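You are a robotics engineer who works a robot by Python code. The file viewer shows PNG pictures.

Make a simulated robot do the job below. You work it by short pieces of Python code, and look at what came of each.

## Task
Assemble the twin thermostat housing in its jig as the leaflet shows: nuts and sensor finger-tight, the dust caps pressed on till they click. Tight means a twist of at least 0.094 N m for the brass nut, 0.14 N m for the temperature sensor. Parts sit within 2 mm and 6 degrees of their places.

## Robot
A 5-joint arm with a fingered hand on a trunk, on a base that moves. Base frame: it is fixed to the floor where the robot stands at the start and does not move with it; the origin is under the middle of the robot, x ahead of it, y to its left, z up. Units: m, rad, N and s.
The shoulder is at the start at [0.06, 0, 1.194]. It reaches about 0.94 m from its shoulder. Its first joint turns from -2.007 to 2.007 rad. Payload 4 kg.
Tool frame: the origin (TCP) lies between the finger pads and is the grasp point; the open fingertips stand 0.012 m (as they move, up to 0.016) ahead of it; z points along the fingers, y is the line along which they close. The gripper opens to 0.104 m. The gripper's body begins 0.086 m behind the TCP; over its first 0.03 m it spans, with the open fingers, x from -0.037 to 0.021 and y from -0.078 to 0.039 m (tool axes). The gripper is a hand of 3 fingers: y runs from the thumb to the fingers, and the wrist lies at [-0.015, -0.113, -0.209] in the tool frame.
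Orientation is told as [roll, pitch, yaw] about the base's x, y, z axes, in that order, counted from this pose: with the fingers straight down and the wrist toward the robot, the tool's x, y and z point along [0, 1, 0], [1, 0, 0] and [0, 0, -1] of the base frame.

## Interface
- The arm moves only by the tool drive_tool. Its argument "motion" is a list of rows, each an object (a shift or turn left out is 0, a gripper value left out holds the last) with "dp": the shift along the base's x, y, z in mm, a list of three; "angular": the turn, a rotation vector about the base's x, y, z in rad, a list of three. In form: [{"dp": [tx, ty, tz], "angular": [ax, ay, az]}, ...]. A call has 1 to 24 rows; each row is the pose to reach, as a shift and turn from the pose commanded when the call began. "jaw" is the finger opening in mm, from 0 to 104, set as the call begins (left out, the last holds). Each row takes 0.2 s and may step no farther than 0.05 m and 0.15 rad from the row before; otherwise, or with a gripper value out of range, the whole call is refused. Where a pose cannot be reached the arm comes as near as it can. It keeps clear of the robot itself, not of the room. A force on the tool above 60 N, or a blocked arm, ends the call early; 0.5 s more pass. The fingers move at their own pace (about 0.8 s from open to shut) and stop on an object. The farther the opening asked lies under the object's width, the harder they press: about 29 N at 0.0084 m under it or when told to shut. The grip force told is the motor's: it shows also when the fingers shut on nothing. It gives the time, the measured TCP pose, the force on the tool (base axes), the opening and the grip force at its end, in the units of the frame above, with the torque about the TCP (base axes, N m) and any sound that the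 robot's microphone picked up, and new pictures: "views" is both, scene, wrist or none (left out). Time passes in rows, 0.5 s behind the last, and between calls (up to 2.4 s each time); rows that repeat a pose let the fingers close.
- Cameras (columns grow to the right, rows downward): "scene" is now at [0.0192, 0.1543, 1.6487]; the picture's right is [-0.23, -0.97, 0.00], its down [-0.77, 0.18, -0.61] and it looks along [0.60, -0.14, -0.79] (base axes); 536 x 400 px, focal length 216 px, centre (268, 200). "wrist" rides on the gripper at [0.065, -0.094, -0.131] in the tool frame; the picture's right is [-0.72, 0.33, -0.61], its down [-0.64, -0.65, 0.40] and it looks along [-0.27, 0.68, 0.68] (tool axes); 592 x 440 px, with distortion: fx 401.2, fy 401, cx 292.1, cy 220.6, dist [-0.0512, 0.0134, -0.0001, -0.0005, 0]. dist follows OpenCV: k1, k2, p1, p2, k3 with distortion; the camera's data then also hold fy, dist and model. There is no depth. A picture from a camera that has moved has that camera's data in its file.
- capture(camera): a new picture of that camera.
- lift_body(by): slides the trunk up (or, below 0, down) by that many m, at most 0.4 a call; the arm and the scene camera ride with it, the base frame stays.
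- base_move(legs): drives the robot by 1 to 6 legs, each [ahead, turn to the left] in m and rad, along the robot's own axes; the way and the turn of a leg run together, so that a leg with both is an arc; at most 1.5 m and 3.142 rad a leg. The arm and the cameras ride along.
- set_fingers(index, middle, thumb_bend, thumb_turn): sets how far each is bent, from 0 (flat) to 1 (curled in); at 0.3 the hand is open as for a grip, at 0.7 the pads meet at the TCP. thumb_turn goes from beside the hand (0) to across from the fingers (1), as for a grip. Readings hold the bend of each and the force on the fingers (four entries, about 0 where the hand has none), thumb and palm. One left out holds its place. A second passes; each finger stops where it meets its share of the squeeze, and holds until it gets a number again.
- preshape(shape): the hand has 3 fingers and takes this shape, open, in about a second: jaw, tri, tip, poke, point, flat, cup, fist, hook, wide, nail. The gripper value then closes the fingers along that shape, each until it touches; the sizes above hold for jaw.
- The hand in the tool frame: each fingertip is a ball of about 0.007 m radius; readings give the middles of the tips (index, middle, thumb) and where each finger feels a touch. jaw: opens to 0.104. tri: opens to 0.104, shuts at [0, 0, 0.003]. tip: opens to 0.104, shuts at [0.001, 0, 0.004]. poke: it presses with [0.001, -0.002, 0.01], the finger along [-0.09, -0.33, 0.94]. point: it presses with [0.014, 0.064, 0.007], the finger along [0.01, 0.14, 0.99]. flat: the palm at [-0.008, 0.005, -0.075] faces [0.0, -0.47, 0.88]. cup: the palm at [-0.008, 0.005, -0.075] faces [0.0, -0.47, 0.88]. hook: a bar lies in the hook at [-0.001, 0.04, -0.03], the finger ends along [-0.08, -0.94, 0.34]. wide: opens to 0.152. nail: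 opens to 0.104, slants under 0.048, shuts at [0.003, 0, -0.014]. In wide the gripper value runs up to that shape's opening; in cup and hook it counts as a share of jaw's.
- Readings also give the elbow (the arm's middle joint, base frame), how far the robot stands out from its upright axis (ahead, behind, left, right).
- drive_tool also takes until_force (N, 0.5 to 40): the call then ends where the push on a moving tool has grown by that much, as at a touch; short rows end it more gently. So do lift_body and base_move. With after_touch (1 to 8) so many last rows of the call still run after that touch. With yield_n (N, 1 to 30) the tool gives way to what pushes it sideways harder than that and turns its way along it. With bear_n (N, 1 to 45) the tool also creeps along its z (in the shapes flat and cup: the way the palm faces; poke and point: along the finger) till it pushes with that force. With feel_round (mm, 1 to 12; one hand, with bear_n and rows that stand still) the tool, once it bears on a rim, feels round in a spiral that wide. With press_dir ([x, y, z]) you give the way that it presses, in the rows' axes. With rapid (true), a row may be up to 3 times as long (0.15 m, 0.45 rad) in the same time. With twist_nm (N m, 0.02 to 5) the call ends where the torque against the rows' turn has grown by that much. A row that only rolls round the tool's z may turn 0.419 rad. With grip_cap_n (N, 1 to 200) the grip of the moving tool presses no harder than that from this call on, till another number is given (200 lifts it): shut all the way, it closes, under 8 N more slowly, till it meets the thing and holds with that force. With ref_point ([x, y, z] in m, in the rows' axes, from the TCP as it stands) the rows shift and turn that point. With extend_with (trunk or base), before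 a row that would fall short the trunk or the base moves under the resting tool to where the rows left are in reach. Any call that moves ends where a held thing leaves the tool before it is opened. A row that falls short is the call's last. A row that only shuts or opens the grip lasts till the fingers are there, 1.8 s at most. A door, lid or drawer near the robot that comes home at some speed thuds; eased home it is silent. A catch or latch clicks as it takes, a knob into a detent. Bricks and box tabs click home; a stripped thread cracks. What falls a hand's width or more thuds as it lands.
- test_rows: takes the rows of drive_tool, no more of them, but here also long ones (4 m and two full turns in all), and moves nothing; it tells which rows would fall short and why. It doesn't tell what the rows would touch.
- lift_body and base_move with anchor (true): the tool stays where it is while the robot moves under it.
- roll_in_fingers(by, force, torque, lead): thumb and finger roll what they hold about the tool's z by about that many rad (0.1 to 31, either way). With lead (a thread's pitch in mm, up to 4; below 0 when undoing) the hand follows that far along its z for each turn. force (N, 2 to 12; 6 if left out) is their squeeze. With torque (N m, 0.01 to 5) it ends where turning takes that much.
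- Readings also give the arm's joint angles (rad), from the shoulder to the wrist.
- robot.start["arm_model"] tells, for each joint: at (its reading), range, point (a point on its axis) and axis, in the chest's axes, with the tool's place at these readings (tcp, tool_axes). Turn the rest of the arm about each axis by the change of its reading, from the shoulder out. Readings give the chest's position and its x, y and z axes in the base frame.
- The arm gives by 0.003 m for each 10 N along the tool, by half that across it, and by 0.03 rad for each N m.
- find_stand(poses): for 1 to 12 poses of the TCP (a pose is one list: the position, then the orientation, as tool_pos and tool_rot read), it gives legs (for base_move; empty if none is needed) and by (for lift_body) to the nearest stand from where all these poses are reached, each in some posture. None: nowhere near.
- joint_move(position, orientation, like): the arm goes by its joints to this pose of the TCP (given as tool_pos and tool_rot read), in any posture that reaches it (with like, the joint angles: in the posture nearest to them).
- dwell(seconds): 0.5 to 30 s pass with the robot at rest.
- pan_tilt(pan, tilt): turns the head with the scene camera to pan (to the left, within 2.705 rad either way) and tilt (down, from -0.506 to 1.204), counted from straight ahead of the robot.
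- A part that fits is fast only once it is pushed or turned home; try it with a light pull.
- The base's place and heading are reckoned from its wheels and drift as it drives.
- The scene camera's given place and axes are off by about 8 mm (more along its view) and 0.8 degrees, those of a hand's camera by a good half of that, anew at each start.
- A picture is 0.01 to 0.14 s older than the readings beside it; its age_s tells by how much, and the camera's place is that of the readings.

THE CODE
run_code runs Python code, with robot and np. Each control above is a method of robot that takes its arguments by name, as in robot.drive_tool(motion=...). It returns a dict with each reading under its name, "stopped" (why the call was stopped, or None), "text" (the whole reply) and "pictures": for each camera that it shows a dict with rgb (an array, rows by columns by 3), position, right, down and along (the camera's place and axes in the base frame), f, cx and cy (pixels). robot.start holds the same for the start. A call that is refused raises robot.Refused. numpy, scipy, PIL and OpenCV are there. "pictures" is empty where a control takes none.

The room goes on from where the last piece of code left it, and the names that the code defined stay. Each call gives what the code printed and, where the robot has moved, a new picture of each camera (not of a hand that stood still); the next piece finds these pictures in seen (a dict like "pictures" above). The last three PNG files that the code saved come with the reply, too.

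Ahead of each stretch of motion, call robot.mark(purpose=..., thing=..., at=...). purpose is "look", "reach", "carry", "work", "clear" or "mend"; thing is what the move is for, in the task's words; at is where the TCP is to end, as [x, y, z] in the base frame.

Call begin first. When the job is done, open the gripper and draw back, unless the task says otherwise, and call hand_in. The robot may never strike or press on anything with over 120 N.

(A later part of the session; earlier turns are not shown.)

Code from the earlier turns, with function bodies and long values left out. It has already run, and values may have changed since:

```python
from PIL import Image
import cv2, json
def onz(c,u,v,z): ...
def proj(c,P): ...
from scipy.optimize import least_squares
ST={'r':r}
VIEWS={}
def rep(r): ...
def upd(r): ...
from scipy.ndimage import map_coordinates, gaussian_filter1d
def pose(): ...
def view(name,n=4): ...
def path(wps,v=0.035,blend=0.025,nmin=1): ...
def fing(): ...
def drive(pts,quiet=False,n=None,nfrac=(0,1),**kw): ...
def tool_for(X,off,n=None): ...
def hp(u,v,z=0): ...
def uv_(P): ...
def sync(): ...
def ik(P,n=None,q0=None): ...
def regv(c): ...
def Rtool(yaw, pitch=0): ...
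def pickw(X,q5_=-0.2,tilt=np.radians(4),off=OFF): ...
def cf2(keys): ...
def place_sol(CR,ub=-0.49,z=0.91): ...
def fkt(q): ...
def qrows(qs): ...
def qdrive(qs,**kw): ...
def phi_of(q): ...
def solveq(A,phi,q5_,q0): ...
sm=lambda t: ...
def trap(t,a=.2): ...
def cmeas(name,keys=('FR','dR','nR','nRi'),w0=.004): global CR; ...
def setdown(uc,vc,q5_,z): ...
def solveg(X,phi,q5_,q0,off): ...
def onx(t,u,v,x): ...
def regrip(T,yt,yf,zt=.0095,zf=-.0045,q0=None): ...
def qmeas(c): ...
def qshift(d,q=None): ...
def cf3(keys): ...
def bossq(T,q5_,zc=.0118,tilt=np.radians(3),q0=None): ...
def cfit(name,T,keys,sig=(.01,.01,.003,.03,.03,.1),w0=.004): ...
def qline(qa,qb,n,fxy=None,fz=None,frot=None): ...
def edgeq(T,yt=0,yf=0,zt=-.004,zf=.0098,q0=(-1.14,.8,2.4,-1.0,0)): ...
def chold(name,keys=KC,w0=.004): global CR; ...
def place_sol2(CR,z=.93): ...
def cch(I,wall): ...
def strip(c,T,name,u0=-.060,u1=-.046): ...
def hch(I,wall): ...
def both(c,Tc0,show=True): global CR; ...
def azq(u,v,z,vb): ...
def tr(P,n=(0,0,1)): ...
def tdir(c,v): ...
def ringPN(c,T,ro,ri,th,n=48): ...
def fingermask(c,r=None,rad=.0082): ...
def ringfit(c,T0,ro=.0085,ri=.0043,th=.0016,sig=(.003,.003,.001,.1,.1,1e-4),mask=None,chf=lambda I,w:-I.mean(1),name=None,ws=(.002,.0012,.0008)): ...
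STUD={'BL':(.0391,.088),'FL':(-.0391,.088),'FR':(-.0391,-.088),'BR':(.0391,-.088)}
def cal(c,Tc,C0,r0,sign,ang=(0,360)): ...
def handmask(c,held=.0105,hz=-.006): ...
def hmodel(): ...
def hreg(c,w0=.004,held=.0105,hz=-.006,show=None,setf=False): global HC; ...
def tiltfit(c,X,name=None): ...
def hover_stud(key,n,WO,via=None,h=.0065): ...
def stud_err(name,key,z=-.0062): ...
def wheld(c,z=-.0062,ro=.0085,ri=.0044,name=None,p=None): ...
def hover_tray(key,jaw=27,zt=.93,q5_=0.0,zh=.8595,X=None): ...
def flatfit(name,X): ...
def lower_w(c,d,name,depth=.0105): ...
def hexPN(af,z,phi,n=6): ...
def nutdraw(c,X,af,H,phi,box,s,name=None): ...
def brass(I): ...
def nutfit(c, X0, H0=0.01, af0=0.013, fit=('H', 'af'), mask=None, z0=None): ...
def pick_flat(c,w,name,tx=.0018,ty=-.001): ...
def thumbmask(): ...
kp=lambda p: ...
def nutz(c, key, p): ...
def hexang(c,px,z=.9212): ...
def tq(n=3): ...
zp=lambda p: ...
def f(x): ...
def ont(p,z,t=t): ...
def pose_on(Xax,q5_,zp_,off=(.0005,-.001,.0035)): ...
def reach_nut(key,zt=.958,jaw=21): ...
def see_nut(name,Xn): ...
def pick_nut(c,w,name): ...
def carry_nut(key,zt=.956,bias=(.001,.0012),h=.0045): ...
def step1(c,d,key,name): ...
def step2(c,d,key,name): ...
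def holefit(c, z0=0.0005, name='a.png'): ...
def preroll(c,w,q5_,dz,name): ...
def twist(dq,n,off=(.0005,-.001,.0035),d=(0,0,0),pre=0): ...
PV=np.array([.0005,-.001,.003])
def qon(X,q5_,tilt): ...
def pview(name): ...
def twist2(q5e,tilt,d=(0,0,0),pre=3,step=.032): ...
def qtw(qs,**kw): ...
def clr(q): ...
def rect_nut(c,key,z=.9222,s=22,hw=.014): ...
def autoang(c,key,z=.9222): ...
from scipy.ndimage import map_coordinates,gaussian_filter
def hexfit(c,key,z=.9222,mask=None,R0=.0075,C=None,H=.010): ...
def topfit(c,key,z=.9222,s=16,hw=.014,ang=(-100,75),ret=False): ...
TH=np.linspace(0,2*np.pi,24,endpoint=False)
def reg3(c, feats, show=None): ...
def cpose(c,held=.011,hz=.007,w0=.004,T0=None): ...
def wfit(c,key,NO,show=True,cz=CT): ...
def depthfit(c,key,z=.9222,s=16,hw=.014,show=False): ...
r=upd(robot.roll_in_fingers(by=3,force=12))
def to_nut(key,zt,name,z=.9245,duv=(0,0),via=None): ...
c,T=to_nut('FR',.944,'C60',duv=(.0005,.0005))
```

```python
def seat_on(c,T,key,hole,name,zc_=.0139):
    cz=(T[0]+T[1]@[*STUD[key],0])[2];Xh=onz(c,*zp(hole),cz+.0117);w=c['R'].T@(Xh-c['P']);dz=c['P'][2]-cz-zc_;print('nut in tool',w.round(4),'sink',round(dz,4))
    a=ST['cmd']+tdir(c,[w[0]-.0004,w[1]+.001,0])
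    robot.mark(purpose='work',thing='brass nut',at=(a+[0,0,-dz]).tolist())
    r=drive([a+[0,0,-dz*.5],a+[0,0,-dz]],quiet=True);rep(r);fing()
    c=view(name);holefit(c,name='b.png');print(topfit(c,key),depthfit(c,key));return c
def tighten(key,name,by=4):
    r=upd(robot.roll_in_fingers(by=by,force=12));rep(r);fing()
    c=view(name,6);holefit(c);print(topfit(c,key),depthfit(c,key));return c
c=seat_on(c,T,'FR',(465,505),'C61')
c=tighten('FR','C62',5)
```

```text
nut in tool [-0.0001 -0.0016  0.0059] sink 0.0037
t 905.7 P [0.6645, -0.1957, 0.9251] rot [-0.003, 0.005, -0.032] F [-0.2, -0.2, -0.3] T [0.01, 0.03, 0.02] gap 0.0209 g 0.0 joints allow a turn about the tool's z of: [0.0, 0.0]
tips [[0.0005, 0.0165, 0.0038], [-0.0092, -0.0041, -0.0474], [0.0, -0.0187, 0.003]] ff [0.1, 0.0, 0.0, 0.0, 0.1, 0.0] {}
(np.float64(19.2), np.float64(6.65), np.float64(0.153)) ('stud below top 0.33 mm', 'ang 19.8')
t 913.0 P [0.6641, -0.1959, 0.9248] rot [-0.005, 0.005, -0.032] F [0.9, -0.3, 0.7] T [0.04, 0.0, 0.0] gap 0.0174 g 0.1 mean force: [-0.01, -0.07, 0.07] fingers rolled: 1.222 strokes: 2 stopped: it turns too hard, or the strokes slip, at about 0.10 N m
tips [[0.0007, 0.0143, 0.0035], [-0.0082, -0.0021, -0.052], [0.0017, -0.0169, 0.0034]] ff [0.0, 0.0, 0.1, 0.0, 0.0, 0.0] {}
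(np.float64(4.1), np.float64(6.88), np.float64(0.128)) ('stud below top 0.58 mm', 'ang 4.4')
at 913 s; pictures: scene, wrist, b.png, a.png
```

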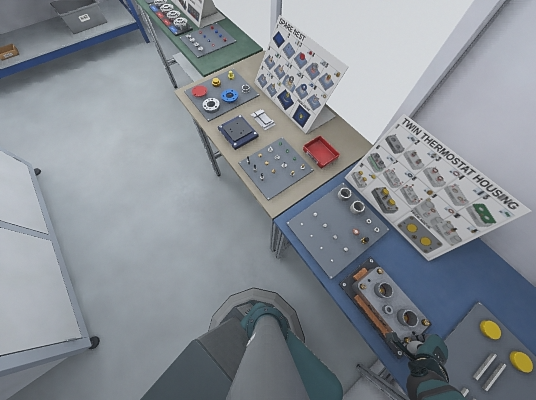

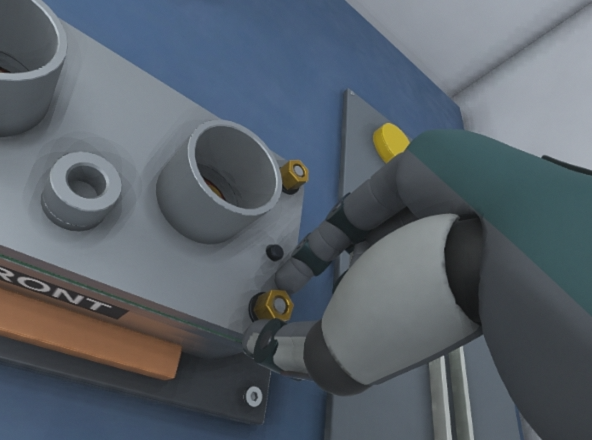

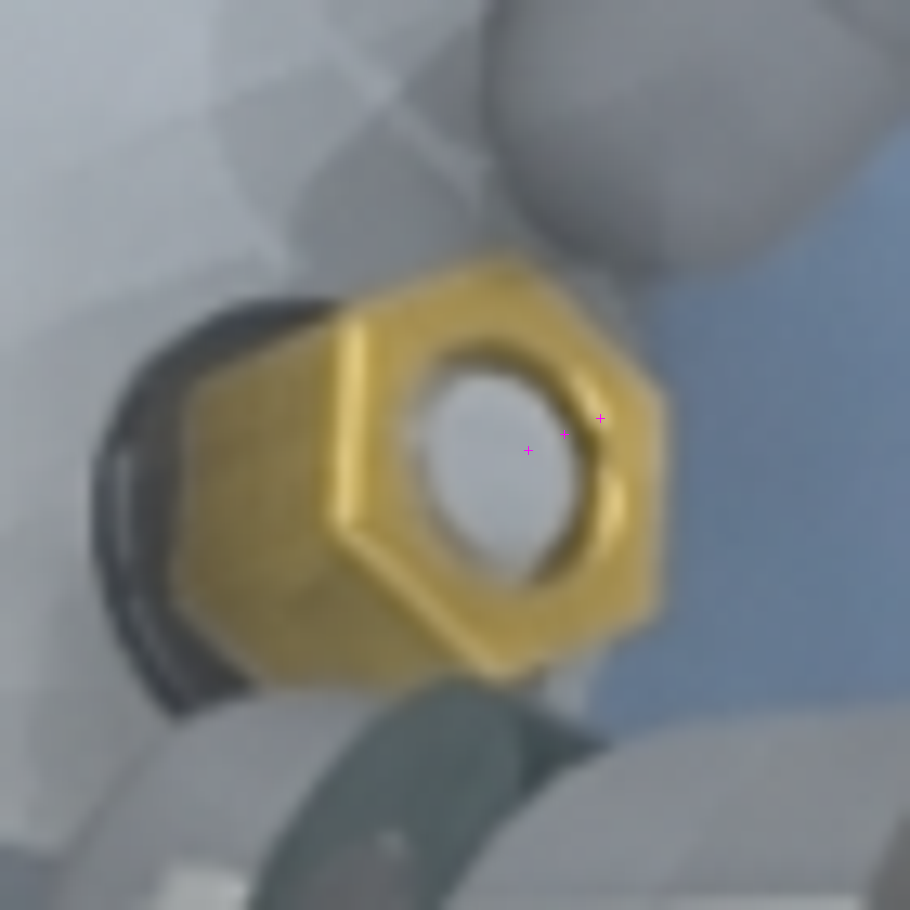

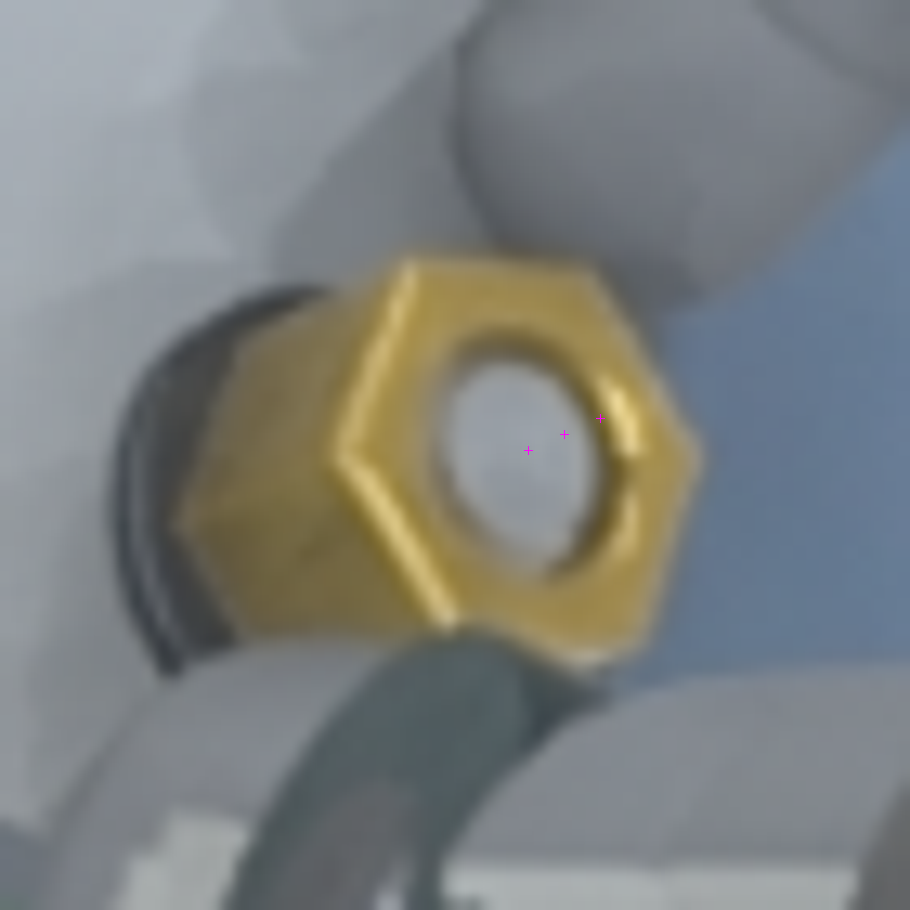

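```python
r=drive([ST['cmd']+[0,0,-.0013]]*2,quiet=True);rep(r);fing()
c=tighten('FR','C63',4)
```

```text
t 913.8 P [0.6642, -0.1961, 0.9229] rot [-0.003, 0.005, -0.032] F [-0.4, -0.4, 0.0] T [0.05, 0.05, 0.01] gap 0.0175 g 0.1 touch: [[0.0027, 0.0181, 0.0134], -, -] joints allow a turn about the tool's z of: [0.0, 0.0]
tips [[-0.0004, 0.0156, 0.0042], [-0.0093, -0.0035, -0.0466], [0.0, -0.017, 0.0029]] ff [0.4, 0.0, 0.0, 0.1, 0.0, 0.1] {'touch': [[0.0027, 0.0181, 0.0134], None, None]}
t 930.6 P [0.6642, -0.1961, 0.923] rot [-0.003, 0.005, -0.032] F [1.9, 0.3, 0.0] T [-0.01, -0.01, -0.02] gap 0.0139 g 0.0 mean force: [-0.05, -0.17, 0.67] fingers rolled: 4.102 strokes: 7
tips [[0.0061, 0.0146, 0.005], [-0.0086, -0.0031, -0.0509], [-0.0068, -0.016, 0.0031]] ff [0.1, 0.0, 0.0, 0.0, 0.1, 0.1] {}
(np.float64(55.2), np.float64(6.87), np.float64(0.129)) ('stud below top -0.01 mm', 'ang 56.6')
at 931 s; pictures: scene, wrist, a.png
```

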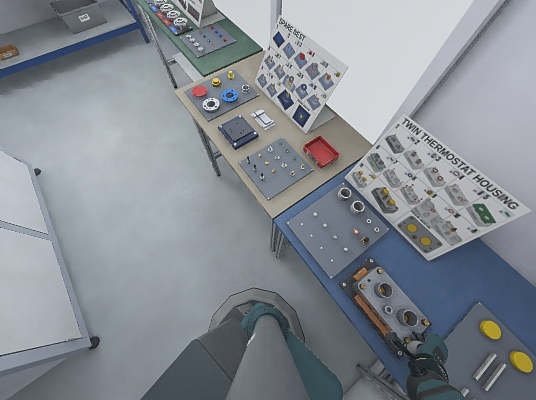

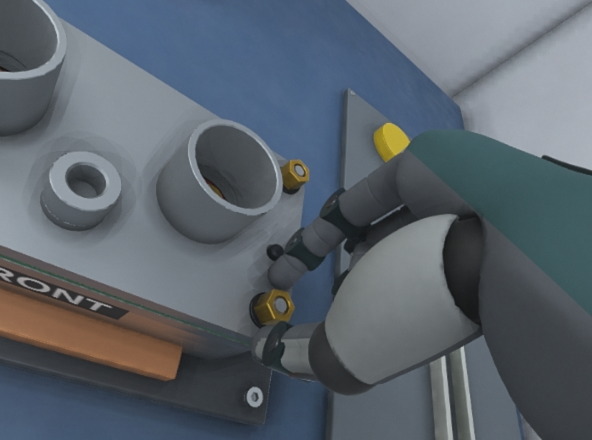

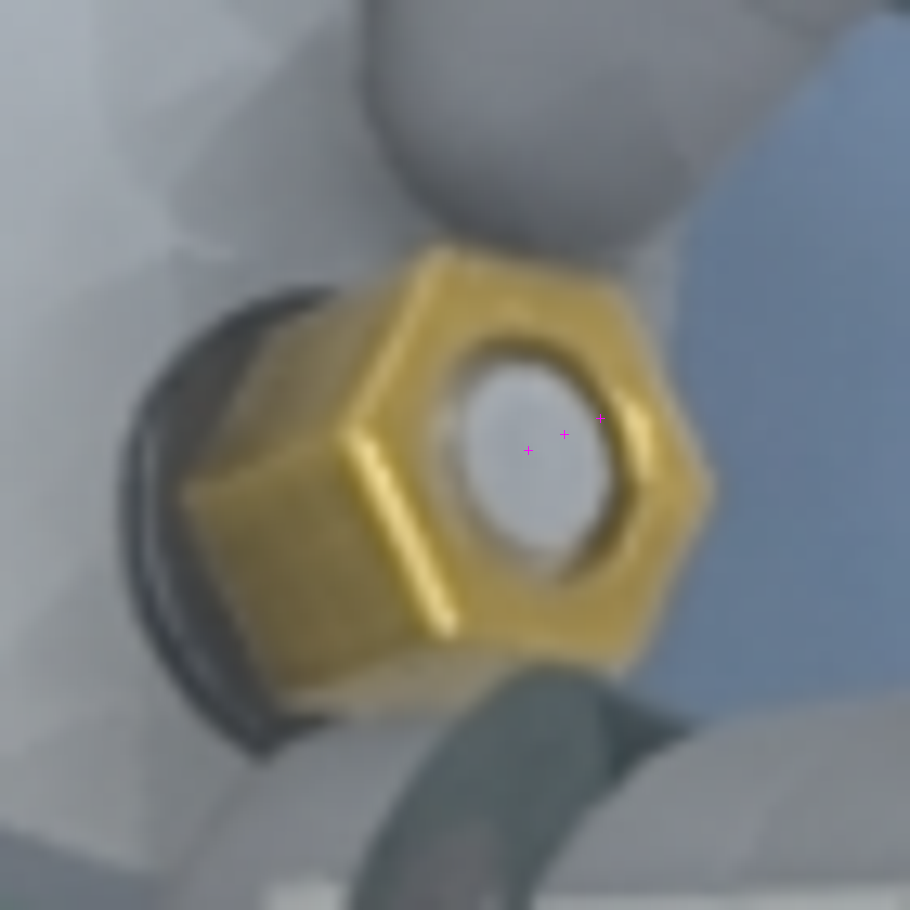

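```python
KEY='FR';cz=.9109
Xh=onz(c,*zp((538,460)),c['P'][2]-.0016);print(c['P'],(c['R'].T@(Xh-c['P'])).round(4))
q=ik(ST['cmd'])[0];p,R=fkt(q);Xax=np.r_[(Xh+(p-c['P']))[:2],(p+R@PV)[2]+.0006]+tdir(c,[-.0005,0,0])
for s in(-.35,0,.2): print(s,clr(qon(Xax,s,0)))
qb=qon(Xax,-.35,-1);r=qdrive(qline(q,qb,4),jaw=20);fing()
c=pview('C64')
```

```text
[ 0.6653 -0.1973  0.9237] [ 0.0002 -0.0013  0.0016]
-0.35 {'idx': np.float64(5.4), 'mid': np.float64(26.0), 'thb': np.float64(36.2)}
0 {'idx': np.float64(19.4), 'mid': np.float64(38.2), 'thb': np.float64(33.6)}
0.2 {'idx': np.float64(25.1), 'mid': np.float64(44.6), 'thb': np.float64(31.7)}
t 931.9 P [0.6632, -0.1961, 0.9221] rot [-0.22, -0.013, 0.274] F [0.8, 0.0, 0.6] T [0.01, 0.0, -0.04] gap 0.0177 g 0.0 joints allow a turn about the tool's z of: [0.0, 0.0]
   q [-1.084  0.553  2.337 -0.44  -0.351] want [-1.079  0.56   2.34  -0.452 -0.35 ]
tips [[-0.0003, 0.0171, 0.0042], [-0.0096, -0.0046, -0.0473], [0.0, -0.0165, 0.0028]] ff [0.1, 0.0, 0.0, 0.0, 0.0, 0.0] {}
[ 0.6643 -0.1961  0.9237]
at 932 s; pictures: scene, wrist, a.png
```

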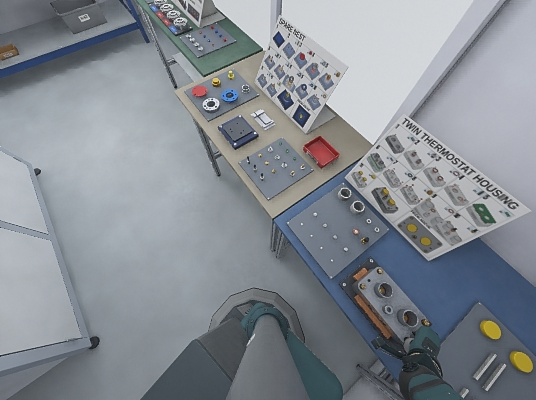

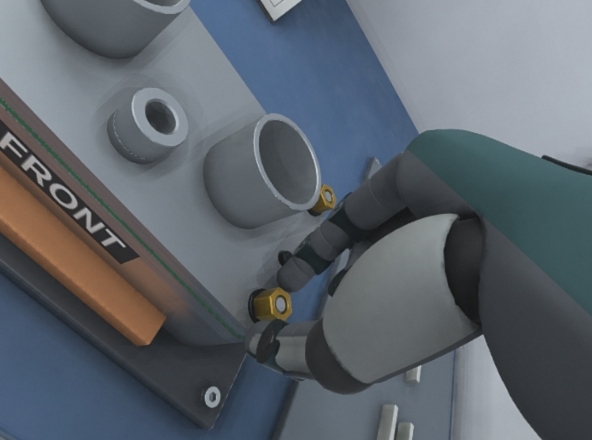

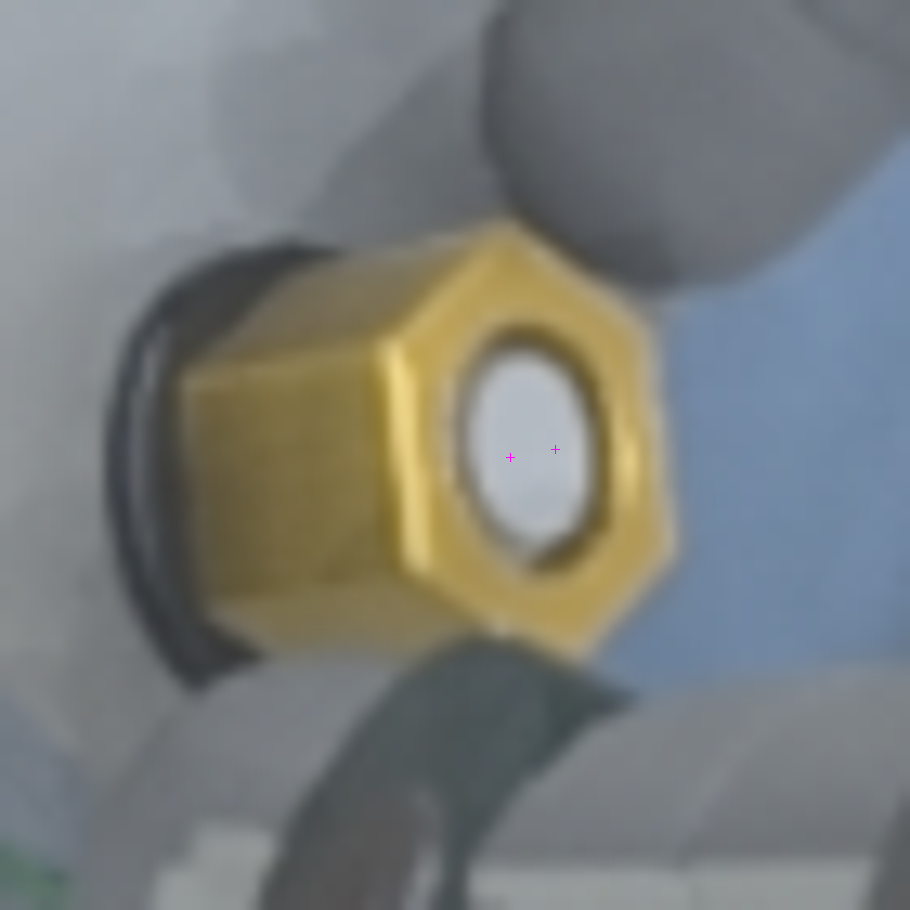

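```python
r=qtw(twist2(.17,-1,d=(0,0,-.0004)),jaw=0,grip_cap_n=24,twist_nm=0.115)
tq(2)
c=view('C65',2);holefit(c)
```

```text
t 937.0 P [0.6655, -0.1968, 0.922] rot [0.104, -0.018, -0.183] F [3.8, 7.0, 1.0] T [0.0, 0.03, -0.01] gap 0.0017 g 23.9 touch: [[0.0023, 0.0037, 0.004], -, [-0.0062, -0.0062, 0.0028]] joints allow a turn about the tool's z of: [0.0, 0.0]
tips [[0.0031, 0.0042, 0.0029], [-0.0088, -0.0017, -0.0592], [-0.0071, -0.0057, 0.0005]] ff [29.1, 0.1, 0.0, 0.0, 20.0, 0.0] {'touch': [[0.0023, 0.0037, 0.004], None, [-0.0062, -0.0062, 0.0028]]}
   q [-1.04   0.56   2.335 -0.424  0.168]
torques [[-0.05, 0.05, 0.03], [0.01, -0.01, -0.05]] mean [-0.02  0.02 -0.01] ['mean force: [3.89, 7.81, 0.56]']
at 938 s; pictures: scene, wrist, a.png
```

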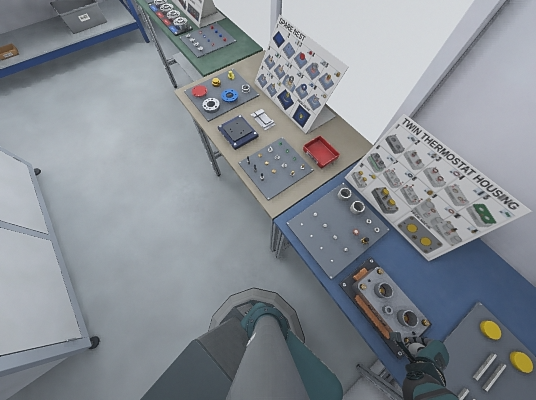

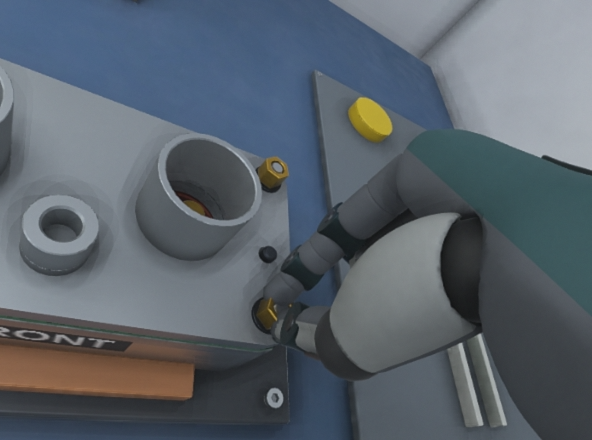

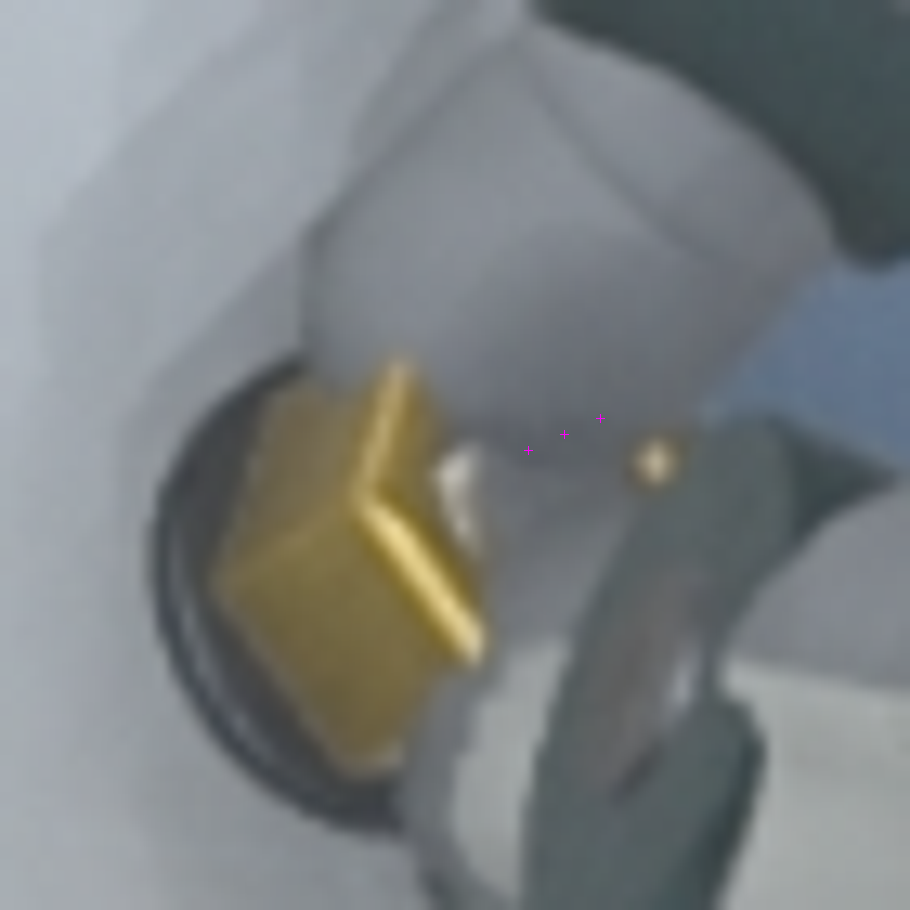

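```python
qa=ik(ST['cmd'])[0];p,R=fkt(qa);Xax=p+R@PV+[0,0,.0004]
qb=qon(Xax,.40,-1);R=fkt(qb)[1];print(np.degrees(np.arctan2(R[1,1],R[0,1])))
r=qdrive([qa,qa,qa]+qline(qa,qb,3),jaw=19);fing()
c=pview('C66');print(topfit(c,'FR'),topfit(c,'BR'))
```

```text
-22.044085953031427
t 940.7 P [0.6635, -0.1975, 0.9218] rot [0.248, -0.011, -0.379] F [-0.3, -0.3, 0.8] T [0.0, 0.0, 0.04] gap 0.0168 g 0.1 joints allow a turn about the tool's z of: [0.0, 0.0]
   q [-1.025  0.569  2.367 -0.49   0.393] want [-1.021  0.576  2.372 -0.511  0.4  ]
tips [[0.0001, 0.0174, 0.0051], [-0.009, -0.0041, -0.0471], [0.0, -0.0176, 0.0031]] ff [0.1, 0.0, 0.0, 0.0, 0.0, 0.0] {}
[ 0.6633 -0.1987  0.9231]
(np.float64(58.0), np.float64(6.78), np.float64(0.097)) (np.float64(27.6), np.float64(6.5), np.float64(0.157))
at 943 s; pictures: scene, wrist, a.png
```

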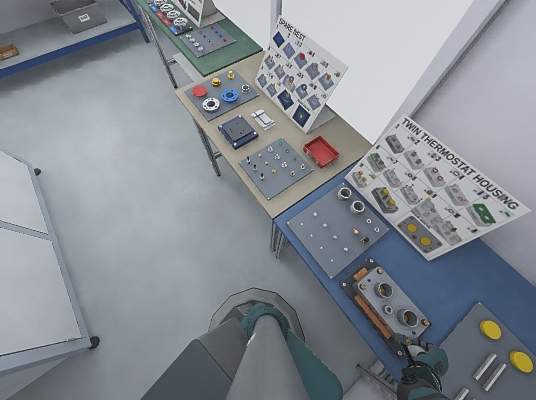

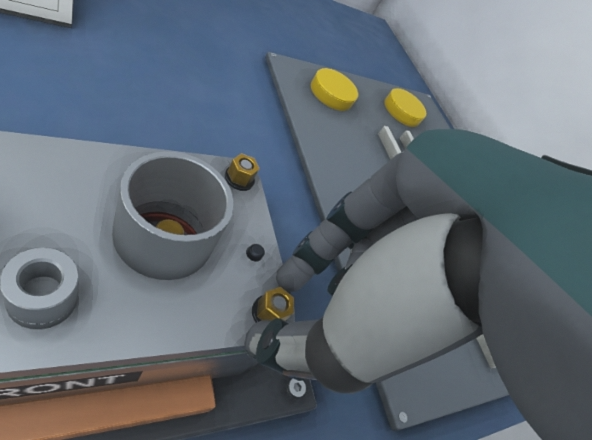

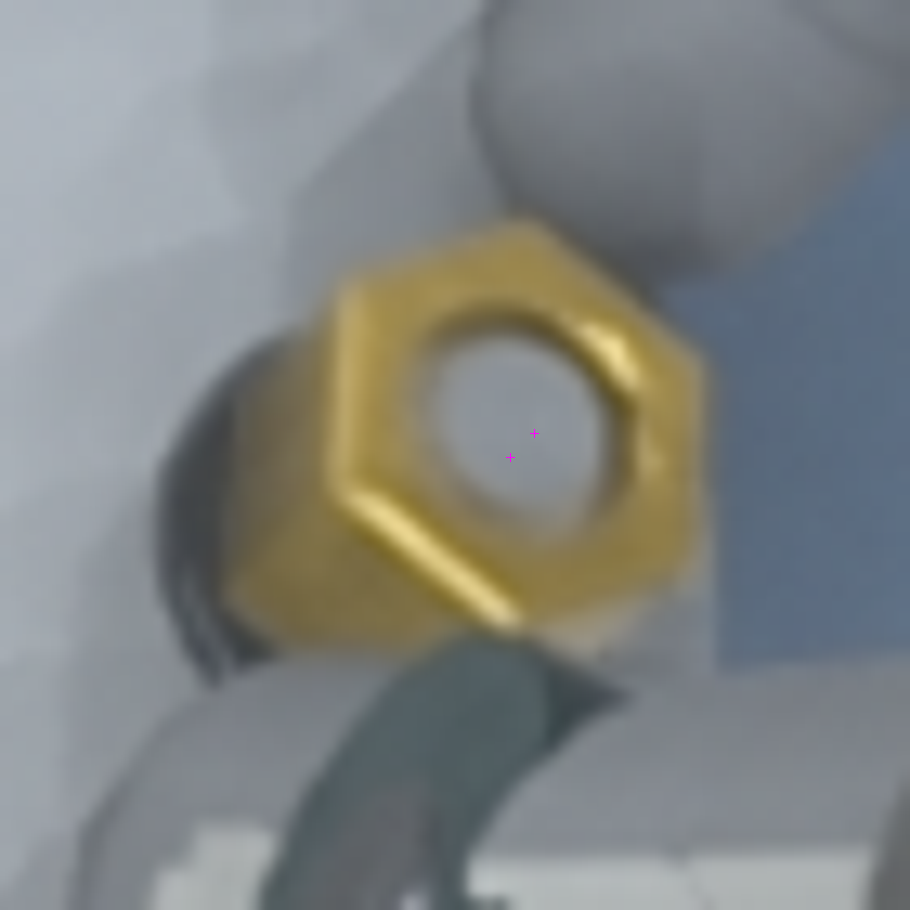

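```python
c=tighten('FR','C67',2);print(topfit(c,'BR'))
```

```text
t 952.8 P [0.6621, -0.1983, 0.9224] rot [0.247, -0.014, -0.377] F [0.2, -0.5, -0.2] T [0.0, -0.01, -0.01] gap 0.0134 g 0.0 mean force: [0.75, -0.7, 0.83] touch: [[-0.0039, 0.0122, 0.012], -, -] fingers rolled: 0.559 strokes: 2 stopped: it turns too hard, or the strokes slip, at about 0.24 N m
tips [[0.0004, 0.0113, 0.0039], [-0.0088, -0.0039, -0.0488], [-0.0001, -0.0147, 0.0032]] ff [0.6, 0.0, 0.1, 0.0, 0.0, 0.1] {'touch': [[-0.0039, 0.0122, 0.012], None, None]}
(np.float64(54.6), np.float64(6.78), np.float64(0.084)) ('stud below top -0.23 mm', 'ang 54.1')
(np.float64(30.8), np.float64(6.49), np.float64(0.145))
at 953 s; pictures: scene, wrist, a.png
```

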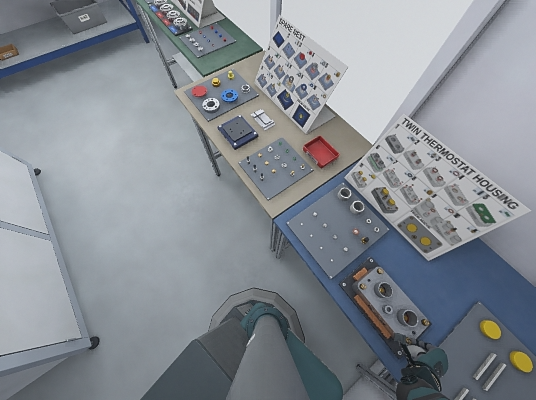

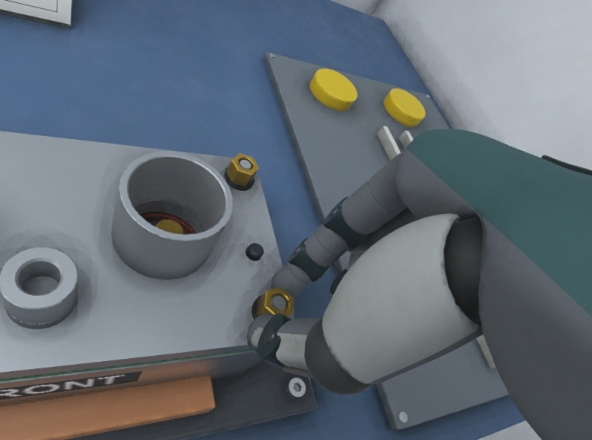

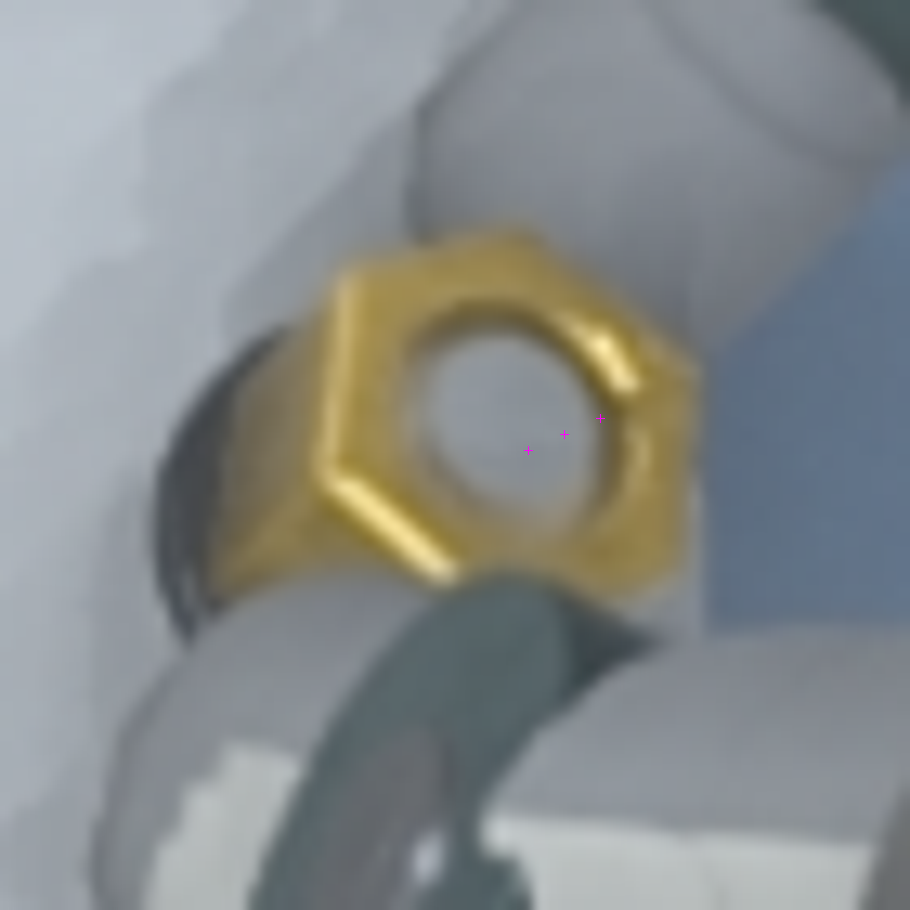

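```python
def to_nut(key,zt,name,z=.9265,duv=(.0003,.0008),q5_=0.):
    qb=qon(hp(STUD[key][0]+duv[0],STUD[key][1]+duv[1],z-.903),q5_,0);Pv,R=fkt(qb);n=R.T@[0,0,-1.]
    robot.mark(purpose='reach',thing='brass nut',at=Pv.tolist())
    pts=path([np.r_[ST['cmd'][:2],zt],np.r_[Pv[:2],zt],Pv],v=.028,blend=.015)
    r=drive([ST['cmd']]+list(pts),n=n,nfrac=(.25,.75),jaw=21);fing()
    c=view(name);T,E=cpose(c,held=.009,hz=.004);holefit(c);print(topfit(c,key),np.degrees(r['tool_rot'][2]));return c,T
print(ST['cmd'],pose()[0]);ST['cmd']=ST['cmd']+[0,0,.0015]
c,T=to_nut('FL',.964,'C68');print('BL',topfit(c,'BL'))
```

```text
[ 0.6634 -0.2     0.9221] [ 0.663  -0.1993  0.9228]
t 955.8 P [0.6188, -0.0249, 0.9251] rot [-0.001, 0.008, 0.362] F [0.4, -0.2, 0.6] T [0.01, 0.01, 0.0] gap 0.0204 g 0.1 joints allow a turn about the tool's z of: [0.0, 0.0]
   fused [ 0.6191 -0.0251  0.9256] err [ 0.2  1.7 -0.9]
tips [[-0.0003, 0.018, 0.0043], [-0.0095, -0.003, -0.0468], [0.0005, -0.0185, 0.003]] ff [0.0, 0.0, 0.0, 0.0, 0.0, 0.1] {}
fitc [-0.25  0.94 -1.11] [-0.04 -0.45 -0.23] 20 med px 0.056
{'BL': array([0.0395, 0.0888, 0.9085]), 'FL': array([-0.0387,  0.0891,  0.908 ]), 'FR': array([-0.0395, -0.0869,  0.9084]), 'BR': array([ 0.0387, -0.0872,  0.909 ])}
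(np.float64(17.0), np.float64(6.62), np.float64(0.086)) 20.7410721837358
BL (np.float64(27.8), np.float64(5.91), np.float64(0.269))
at 956 s; pictures: scene, wrist, a.png
```

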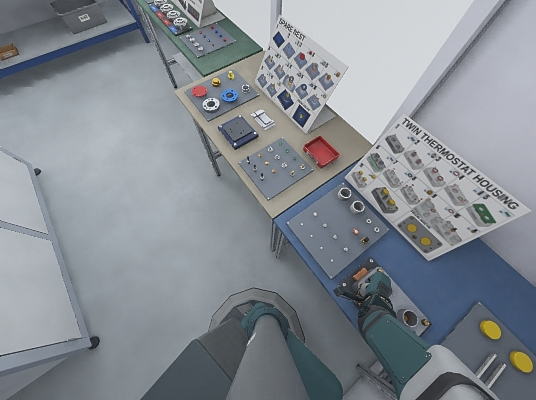

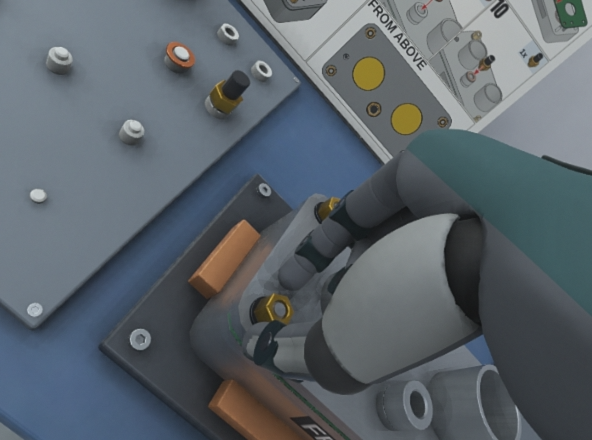

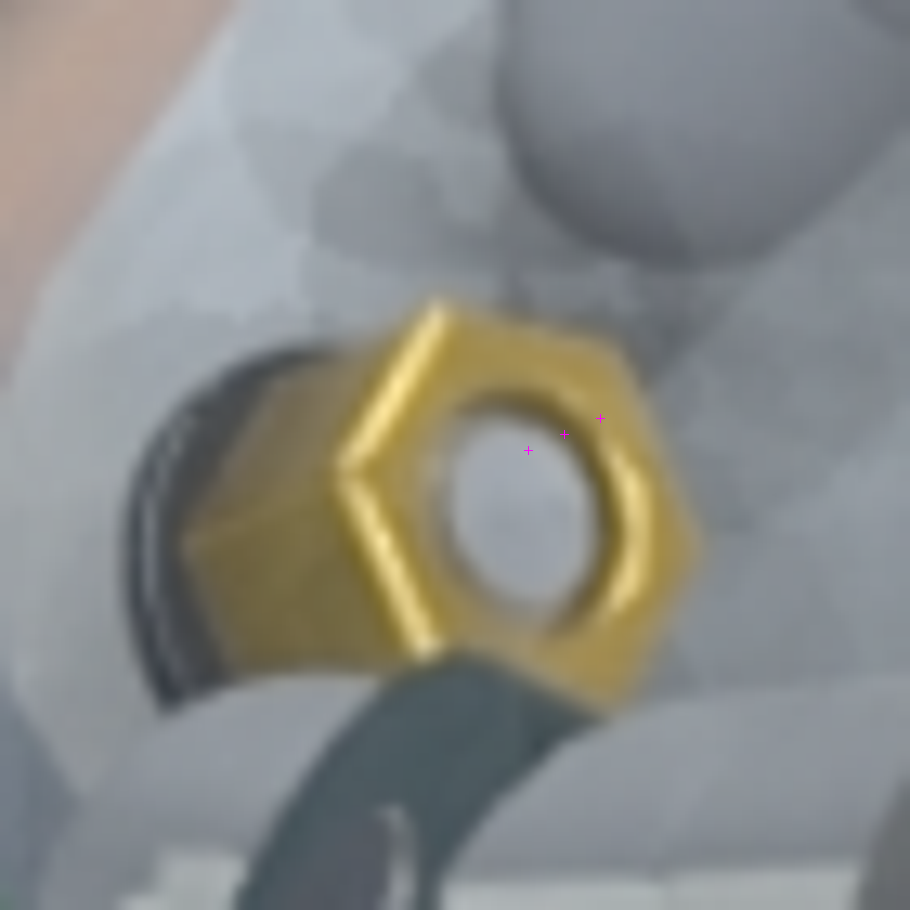

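```python
print(depthfit(c,'FL'))
Xh=onz(c,*zp((522,510)),.9103+.0117);w=c['R'].T@(Xh-c['P']);print(w.round(4),uv_(Xh),regv(c))
for s in(.3,.47): q=qon(np.r_[Xh[:2],.9205],s,-1);R=fkt(q)[1];print(s,np.degrees(np.arctan2(R[1,1],R[0,1])).round(1),clr(q))
a=np.hstack([rect_nut(VIEWS[k],key,s=14) for k,key in(('D5','FL'),('C68','FL'),('C63','FR'))]);Image.fromarray(a).save('a.png')
```

```text
('stud below top 0.02 mm', 'ang 15.9')
[-0.0009 -0.002   0.0035] [-0.0393  0.0891  0.922 ] [((0.0667, 0.1179), array([0.7111, 0.0302, 0.8635])), ((-0.0658, 0.1179), array([ 0.5837, -0.0047,  0.8635]))]
0.3 5.5 {'idx': np.float64(9.4), 'mid': np.float64(13.8), 'thb': np.float64(36.9)}
0.47 -2.6 {'idx': np.float64(4.5), 'mid': np.float64(11.3), 'thb': np.float64(37.8)}
at 956 s; pictures: a.png
```

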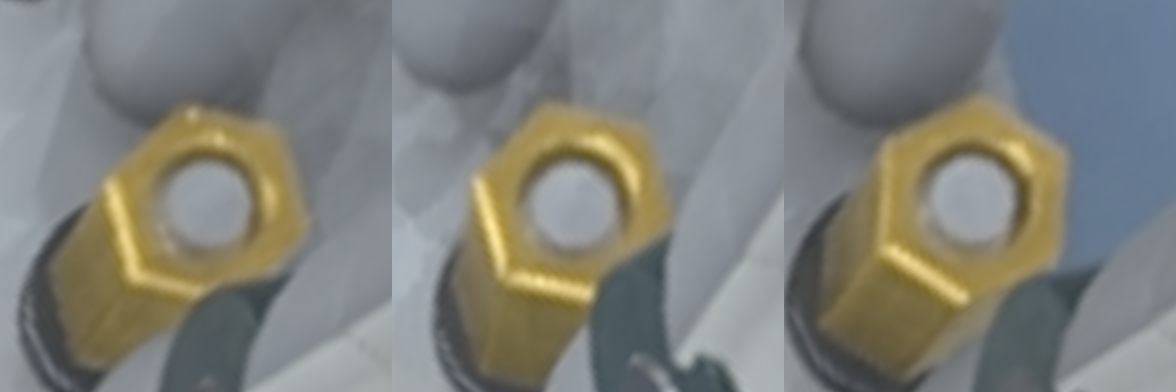

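```python
a=ST['cmd']+tdir(c,[w[0]-.0004,w[1]+.001,0])
robot.mark(purpose='work',thing='brass nut',at=(a+[0,0,-.002]).tolist())
r=drive([a+[0,0,-.001],a+[0,0,-.0019]],quiet=True);rep(r);fing()
c=tighten('FL','C69',1.3)
```

```text
t 956.5 P [0.6179, -0.0273, 0.9246] rot [-0.004, 0.007, 0.362] F [0.9, -0.6, -0.1] T [0.0, 0.0, -0.01] gap 0.0204 g 0.1 joints allow a turn about the tool's z of: [0.0, 0.0]
tips [[-0.0003, 0.018, 0.0043], [-0.0095, -0.003, -0.0468], [0.0005, -0.0185, 0.003]] ff [0.1, 0.0, 0.0, 0.0, 0.1, 0.1] {}
t 963.8 P [0.6179, -0.0272, 0.9245] rot [-0.004, 0.007, 0.362] F [0.0, -0.4, 0.5] T [0.0, -0.02, -0.01] gap 0.0223 g 0.1 mean force: [-0.15, -0.26, 0.14] fingers rolled: 0.855 strokes: 2 stopped: it turns too hard, or the strokes slip, at about 0.06 N m
tips [[0.0019, 0.016, 0.0027], [-0.0083, -0.0029, -0.051], [-0.0028, -0.0172, 0.0019]] ff [0.1, 0.0, 0.0, 0.0, 0.0, 0.0] {}
(np.float64(31.1), np.float64(6.73), np.float64(0.1)) ('stud below top 0.12 mm', 'ang 31.8')
at 964 s; pictures: scene, wrist, a.png
```

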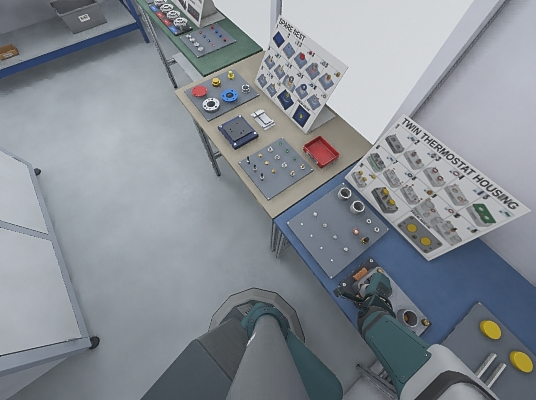

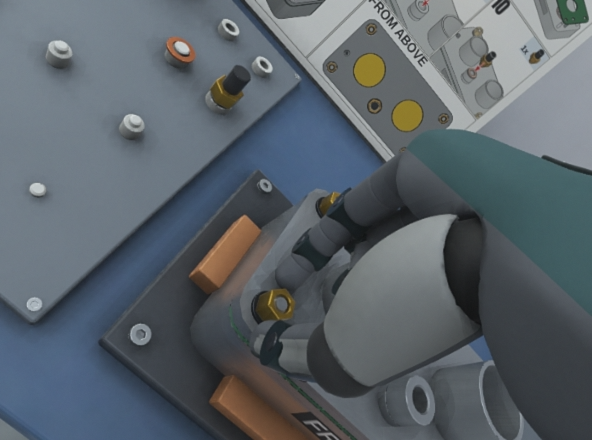

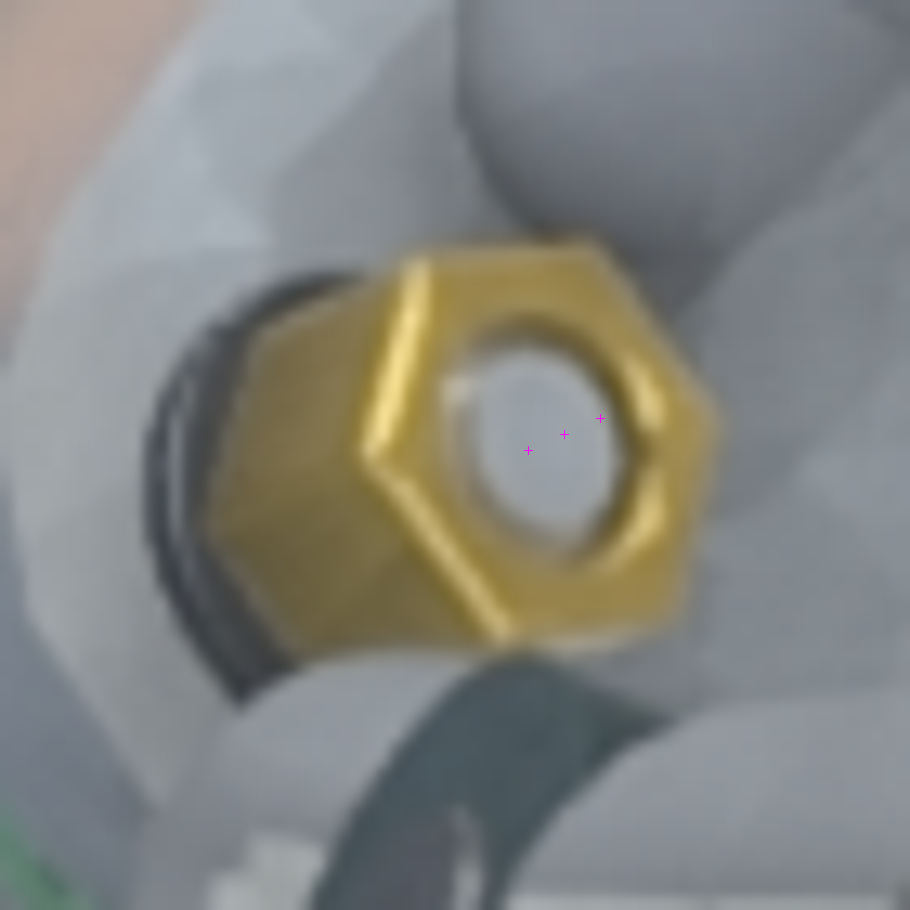

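```python
ks=('C60','C61','C62','C63','C64','C65','C66','C67')
for k in ks: print(k,VIEWS[k]['r']['clock'],topfit(VIEWS[k],'BR'))
a=np.vstack([np.hstack([rect_nut(VIEWS[k],'BR',s=11) for k in ks[i:i+4]]) for i in(0,4)]);Image.fromarray(a).save('a.png')
```

```text
C60 905.0 (np.float64(22.2), np.float64(6.42), np.float64(0.068))
C61 905.7 (np.float64(21.5), np.float64(6.24), np.float64(0.105))
C62 913.0 (np.float64(20.1), np.float64(6.47), np.float64(0.07))
C63 930.6 (np.float64(22.5), np.float64(6.41), np.float64(0.136))
C64 931.9 (np.float64(20.6), np.float64(5.93), np.float64(0.189))
C65 938.0 (np.float64(22.2), np.float64(6.39), np.float64(0.144))
C66 940.7 (np.float64(27.6), np.float64(6.5), np.float64(0.157))
C67 952.8 (np.float64(30.8), np.float64(6.49), np.float64(0.145))
at 964 s; pictures: a.png
```

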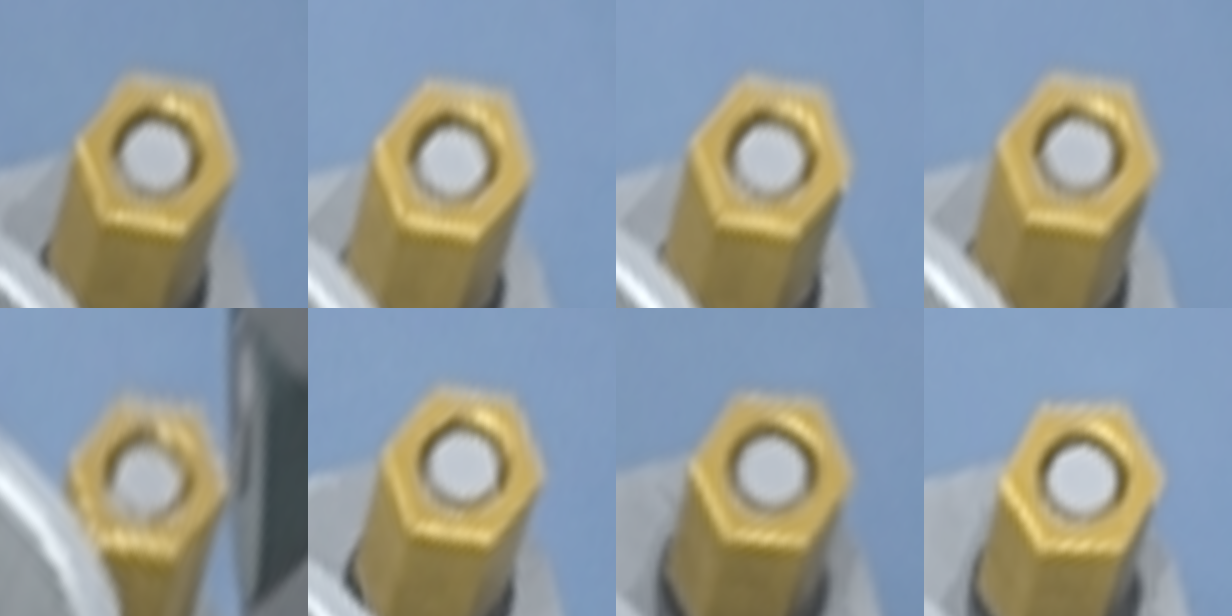

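```python
r=drive([ST['cmd']+[0,0,-.0007]]*2,quiet=True);rep(r);fing()
c=tighten('FL','C70',2)
```

```text
t 964.3 P [0.6187, -0.0256, 0.9228] rot [-0.004, 0.007, 0.362] F [-0.1, 0.2, 1.5] T [-0.02, 0.02, 0.0] gap 0.0164 g 0.0 touch: [[0.0034, 0.018, 0.0144], -, -] joints allow a turn about the tool's z of: [0.0, 0.0]
tips [[0.0, 0.0161, 0.0046], [-0.0088, -0.0042, -0.0465], [0.0004, -0.0169, 0.0028]] ff [1.4, 0.0, 0.0, 0.1, 0.0, 0.1] {'touch': [[0.0034, 0.018, 0.0144], None, None]}
t 971.3 P [0.6186, -0.0262, 0.9218] rot [-0.004, 0.007, 0.362] F [-0.5, -0.3, -0.2] T [0.02, 0.02, 0.02] gap 0.0172 g 0.1 mean force: [0.4, -0.77, 1.08] touch: [-, -, [-0.0014, -0.0075, 0.0015]] fingers rolled: 1.187 strokes: 2 stopped: it turns too hard, or the strokes slip, at about 0.23 N m
tips [[0.0029, 0.0131, 0.0037], [-0.0086, -0.0028, -0.0505], [-0.0003, -0.0137, 0.0034]] ff [0.1, 0.0, 0.0, 0.0, 0.4, 0.1] {'touch': [None, None, [-0.0014, -0.0075, 0.0015]]}
(np.float64(23.5), np.float64(6.7), np.float64(0.102)) ('stud below top -0.14 mm', 'ang 24.4')
at 971 s; pictures: scene, wrist, a.png
```

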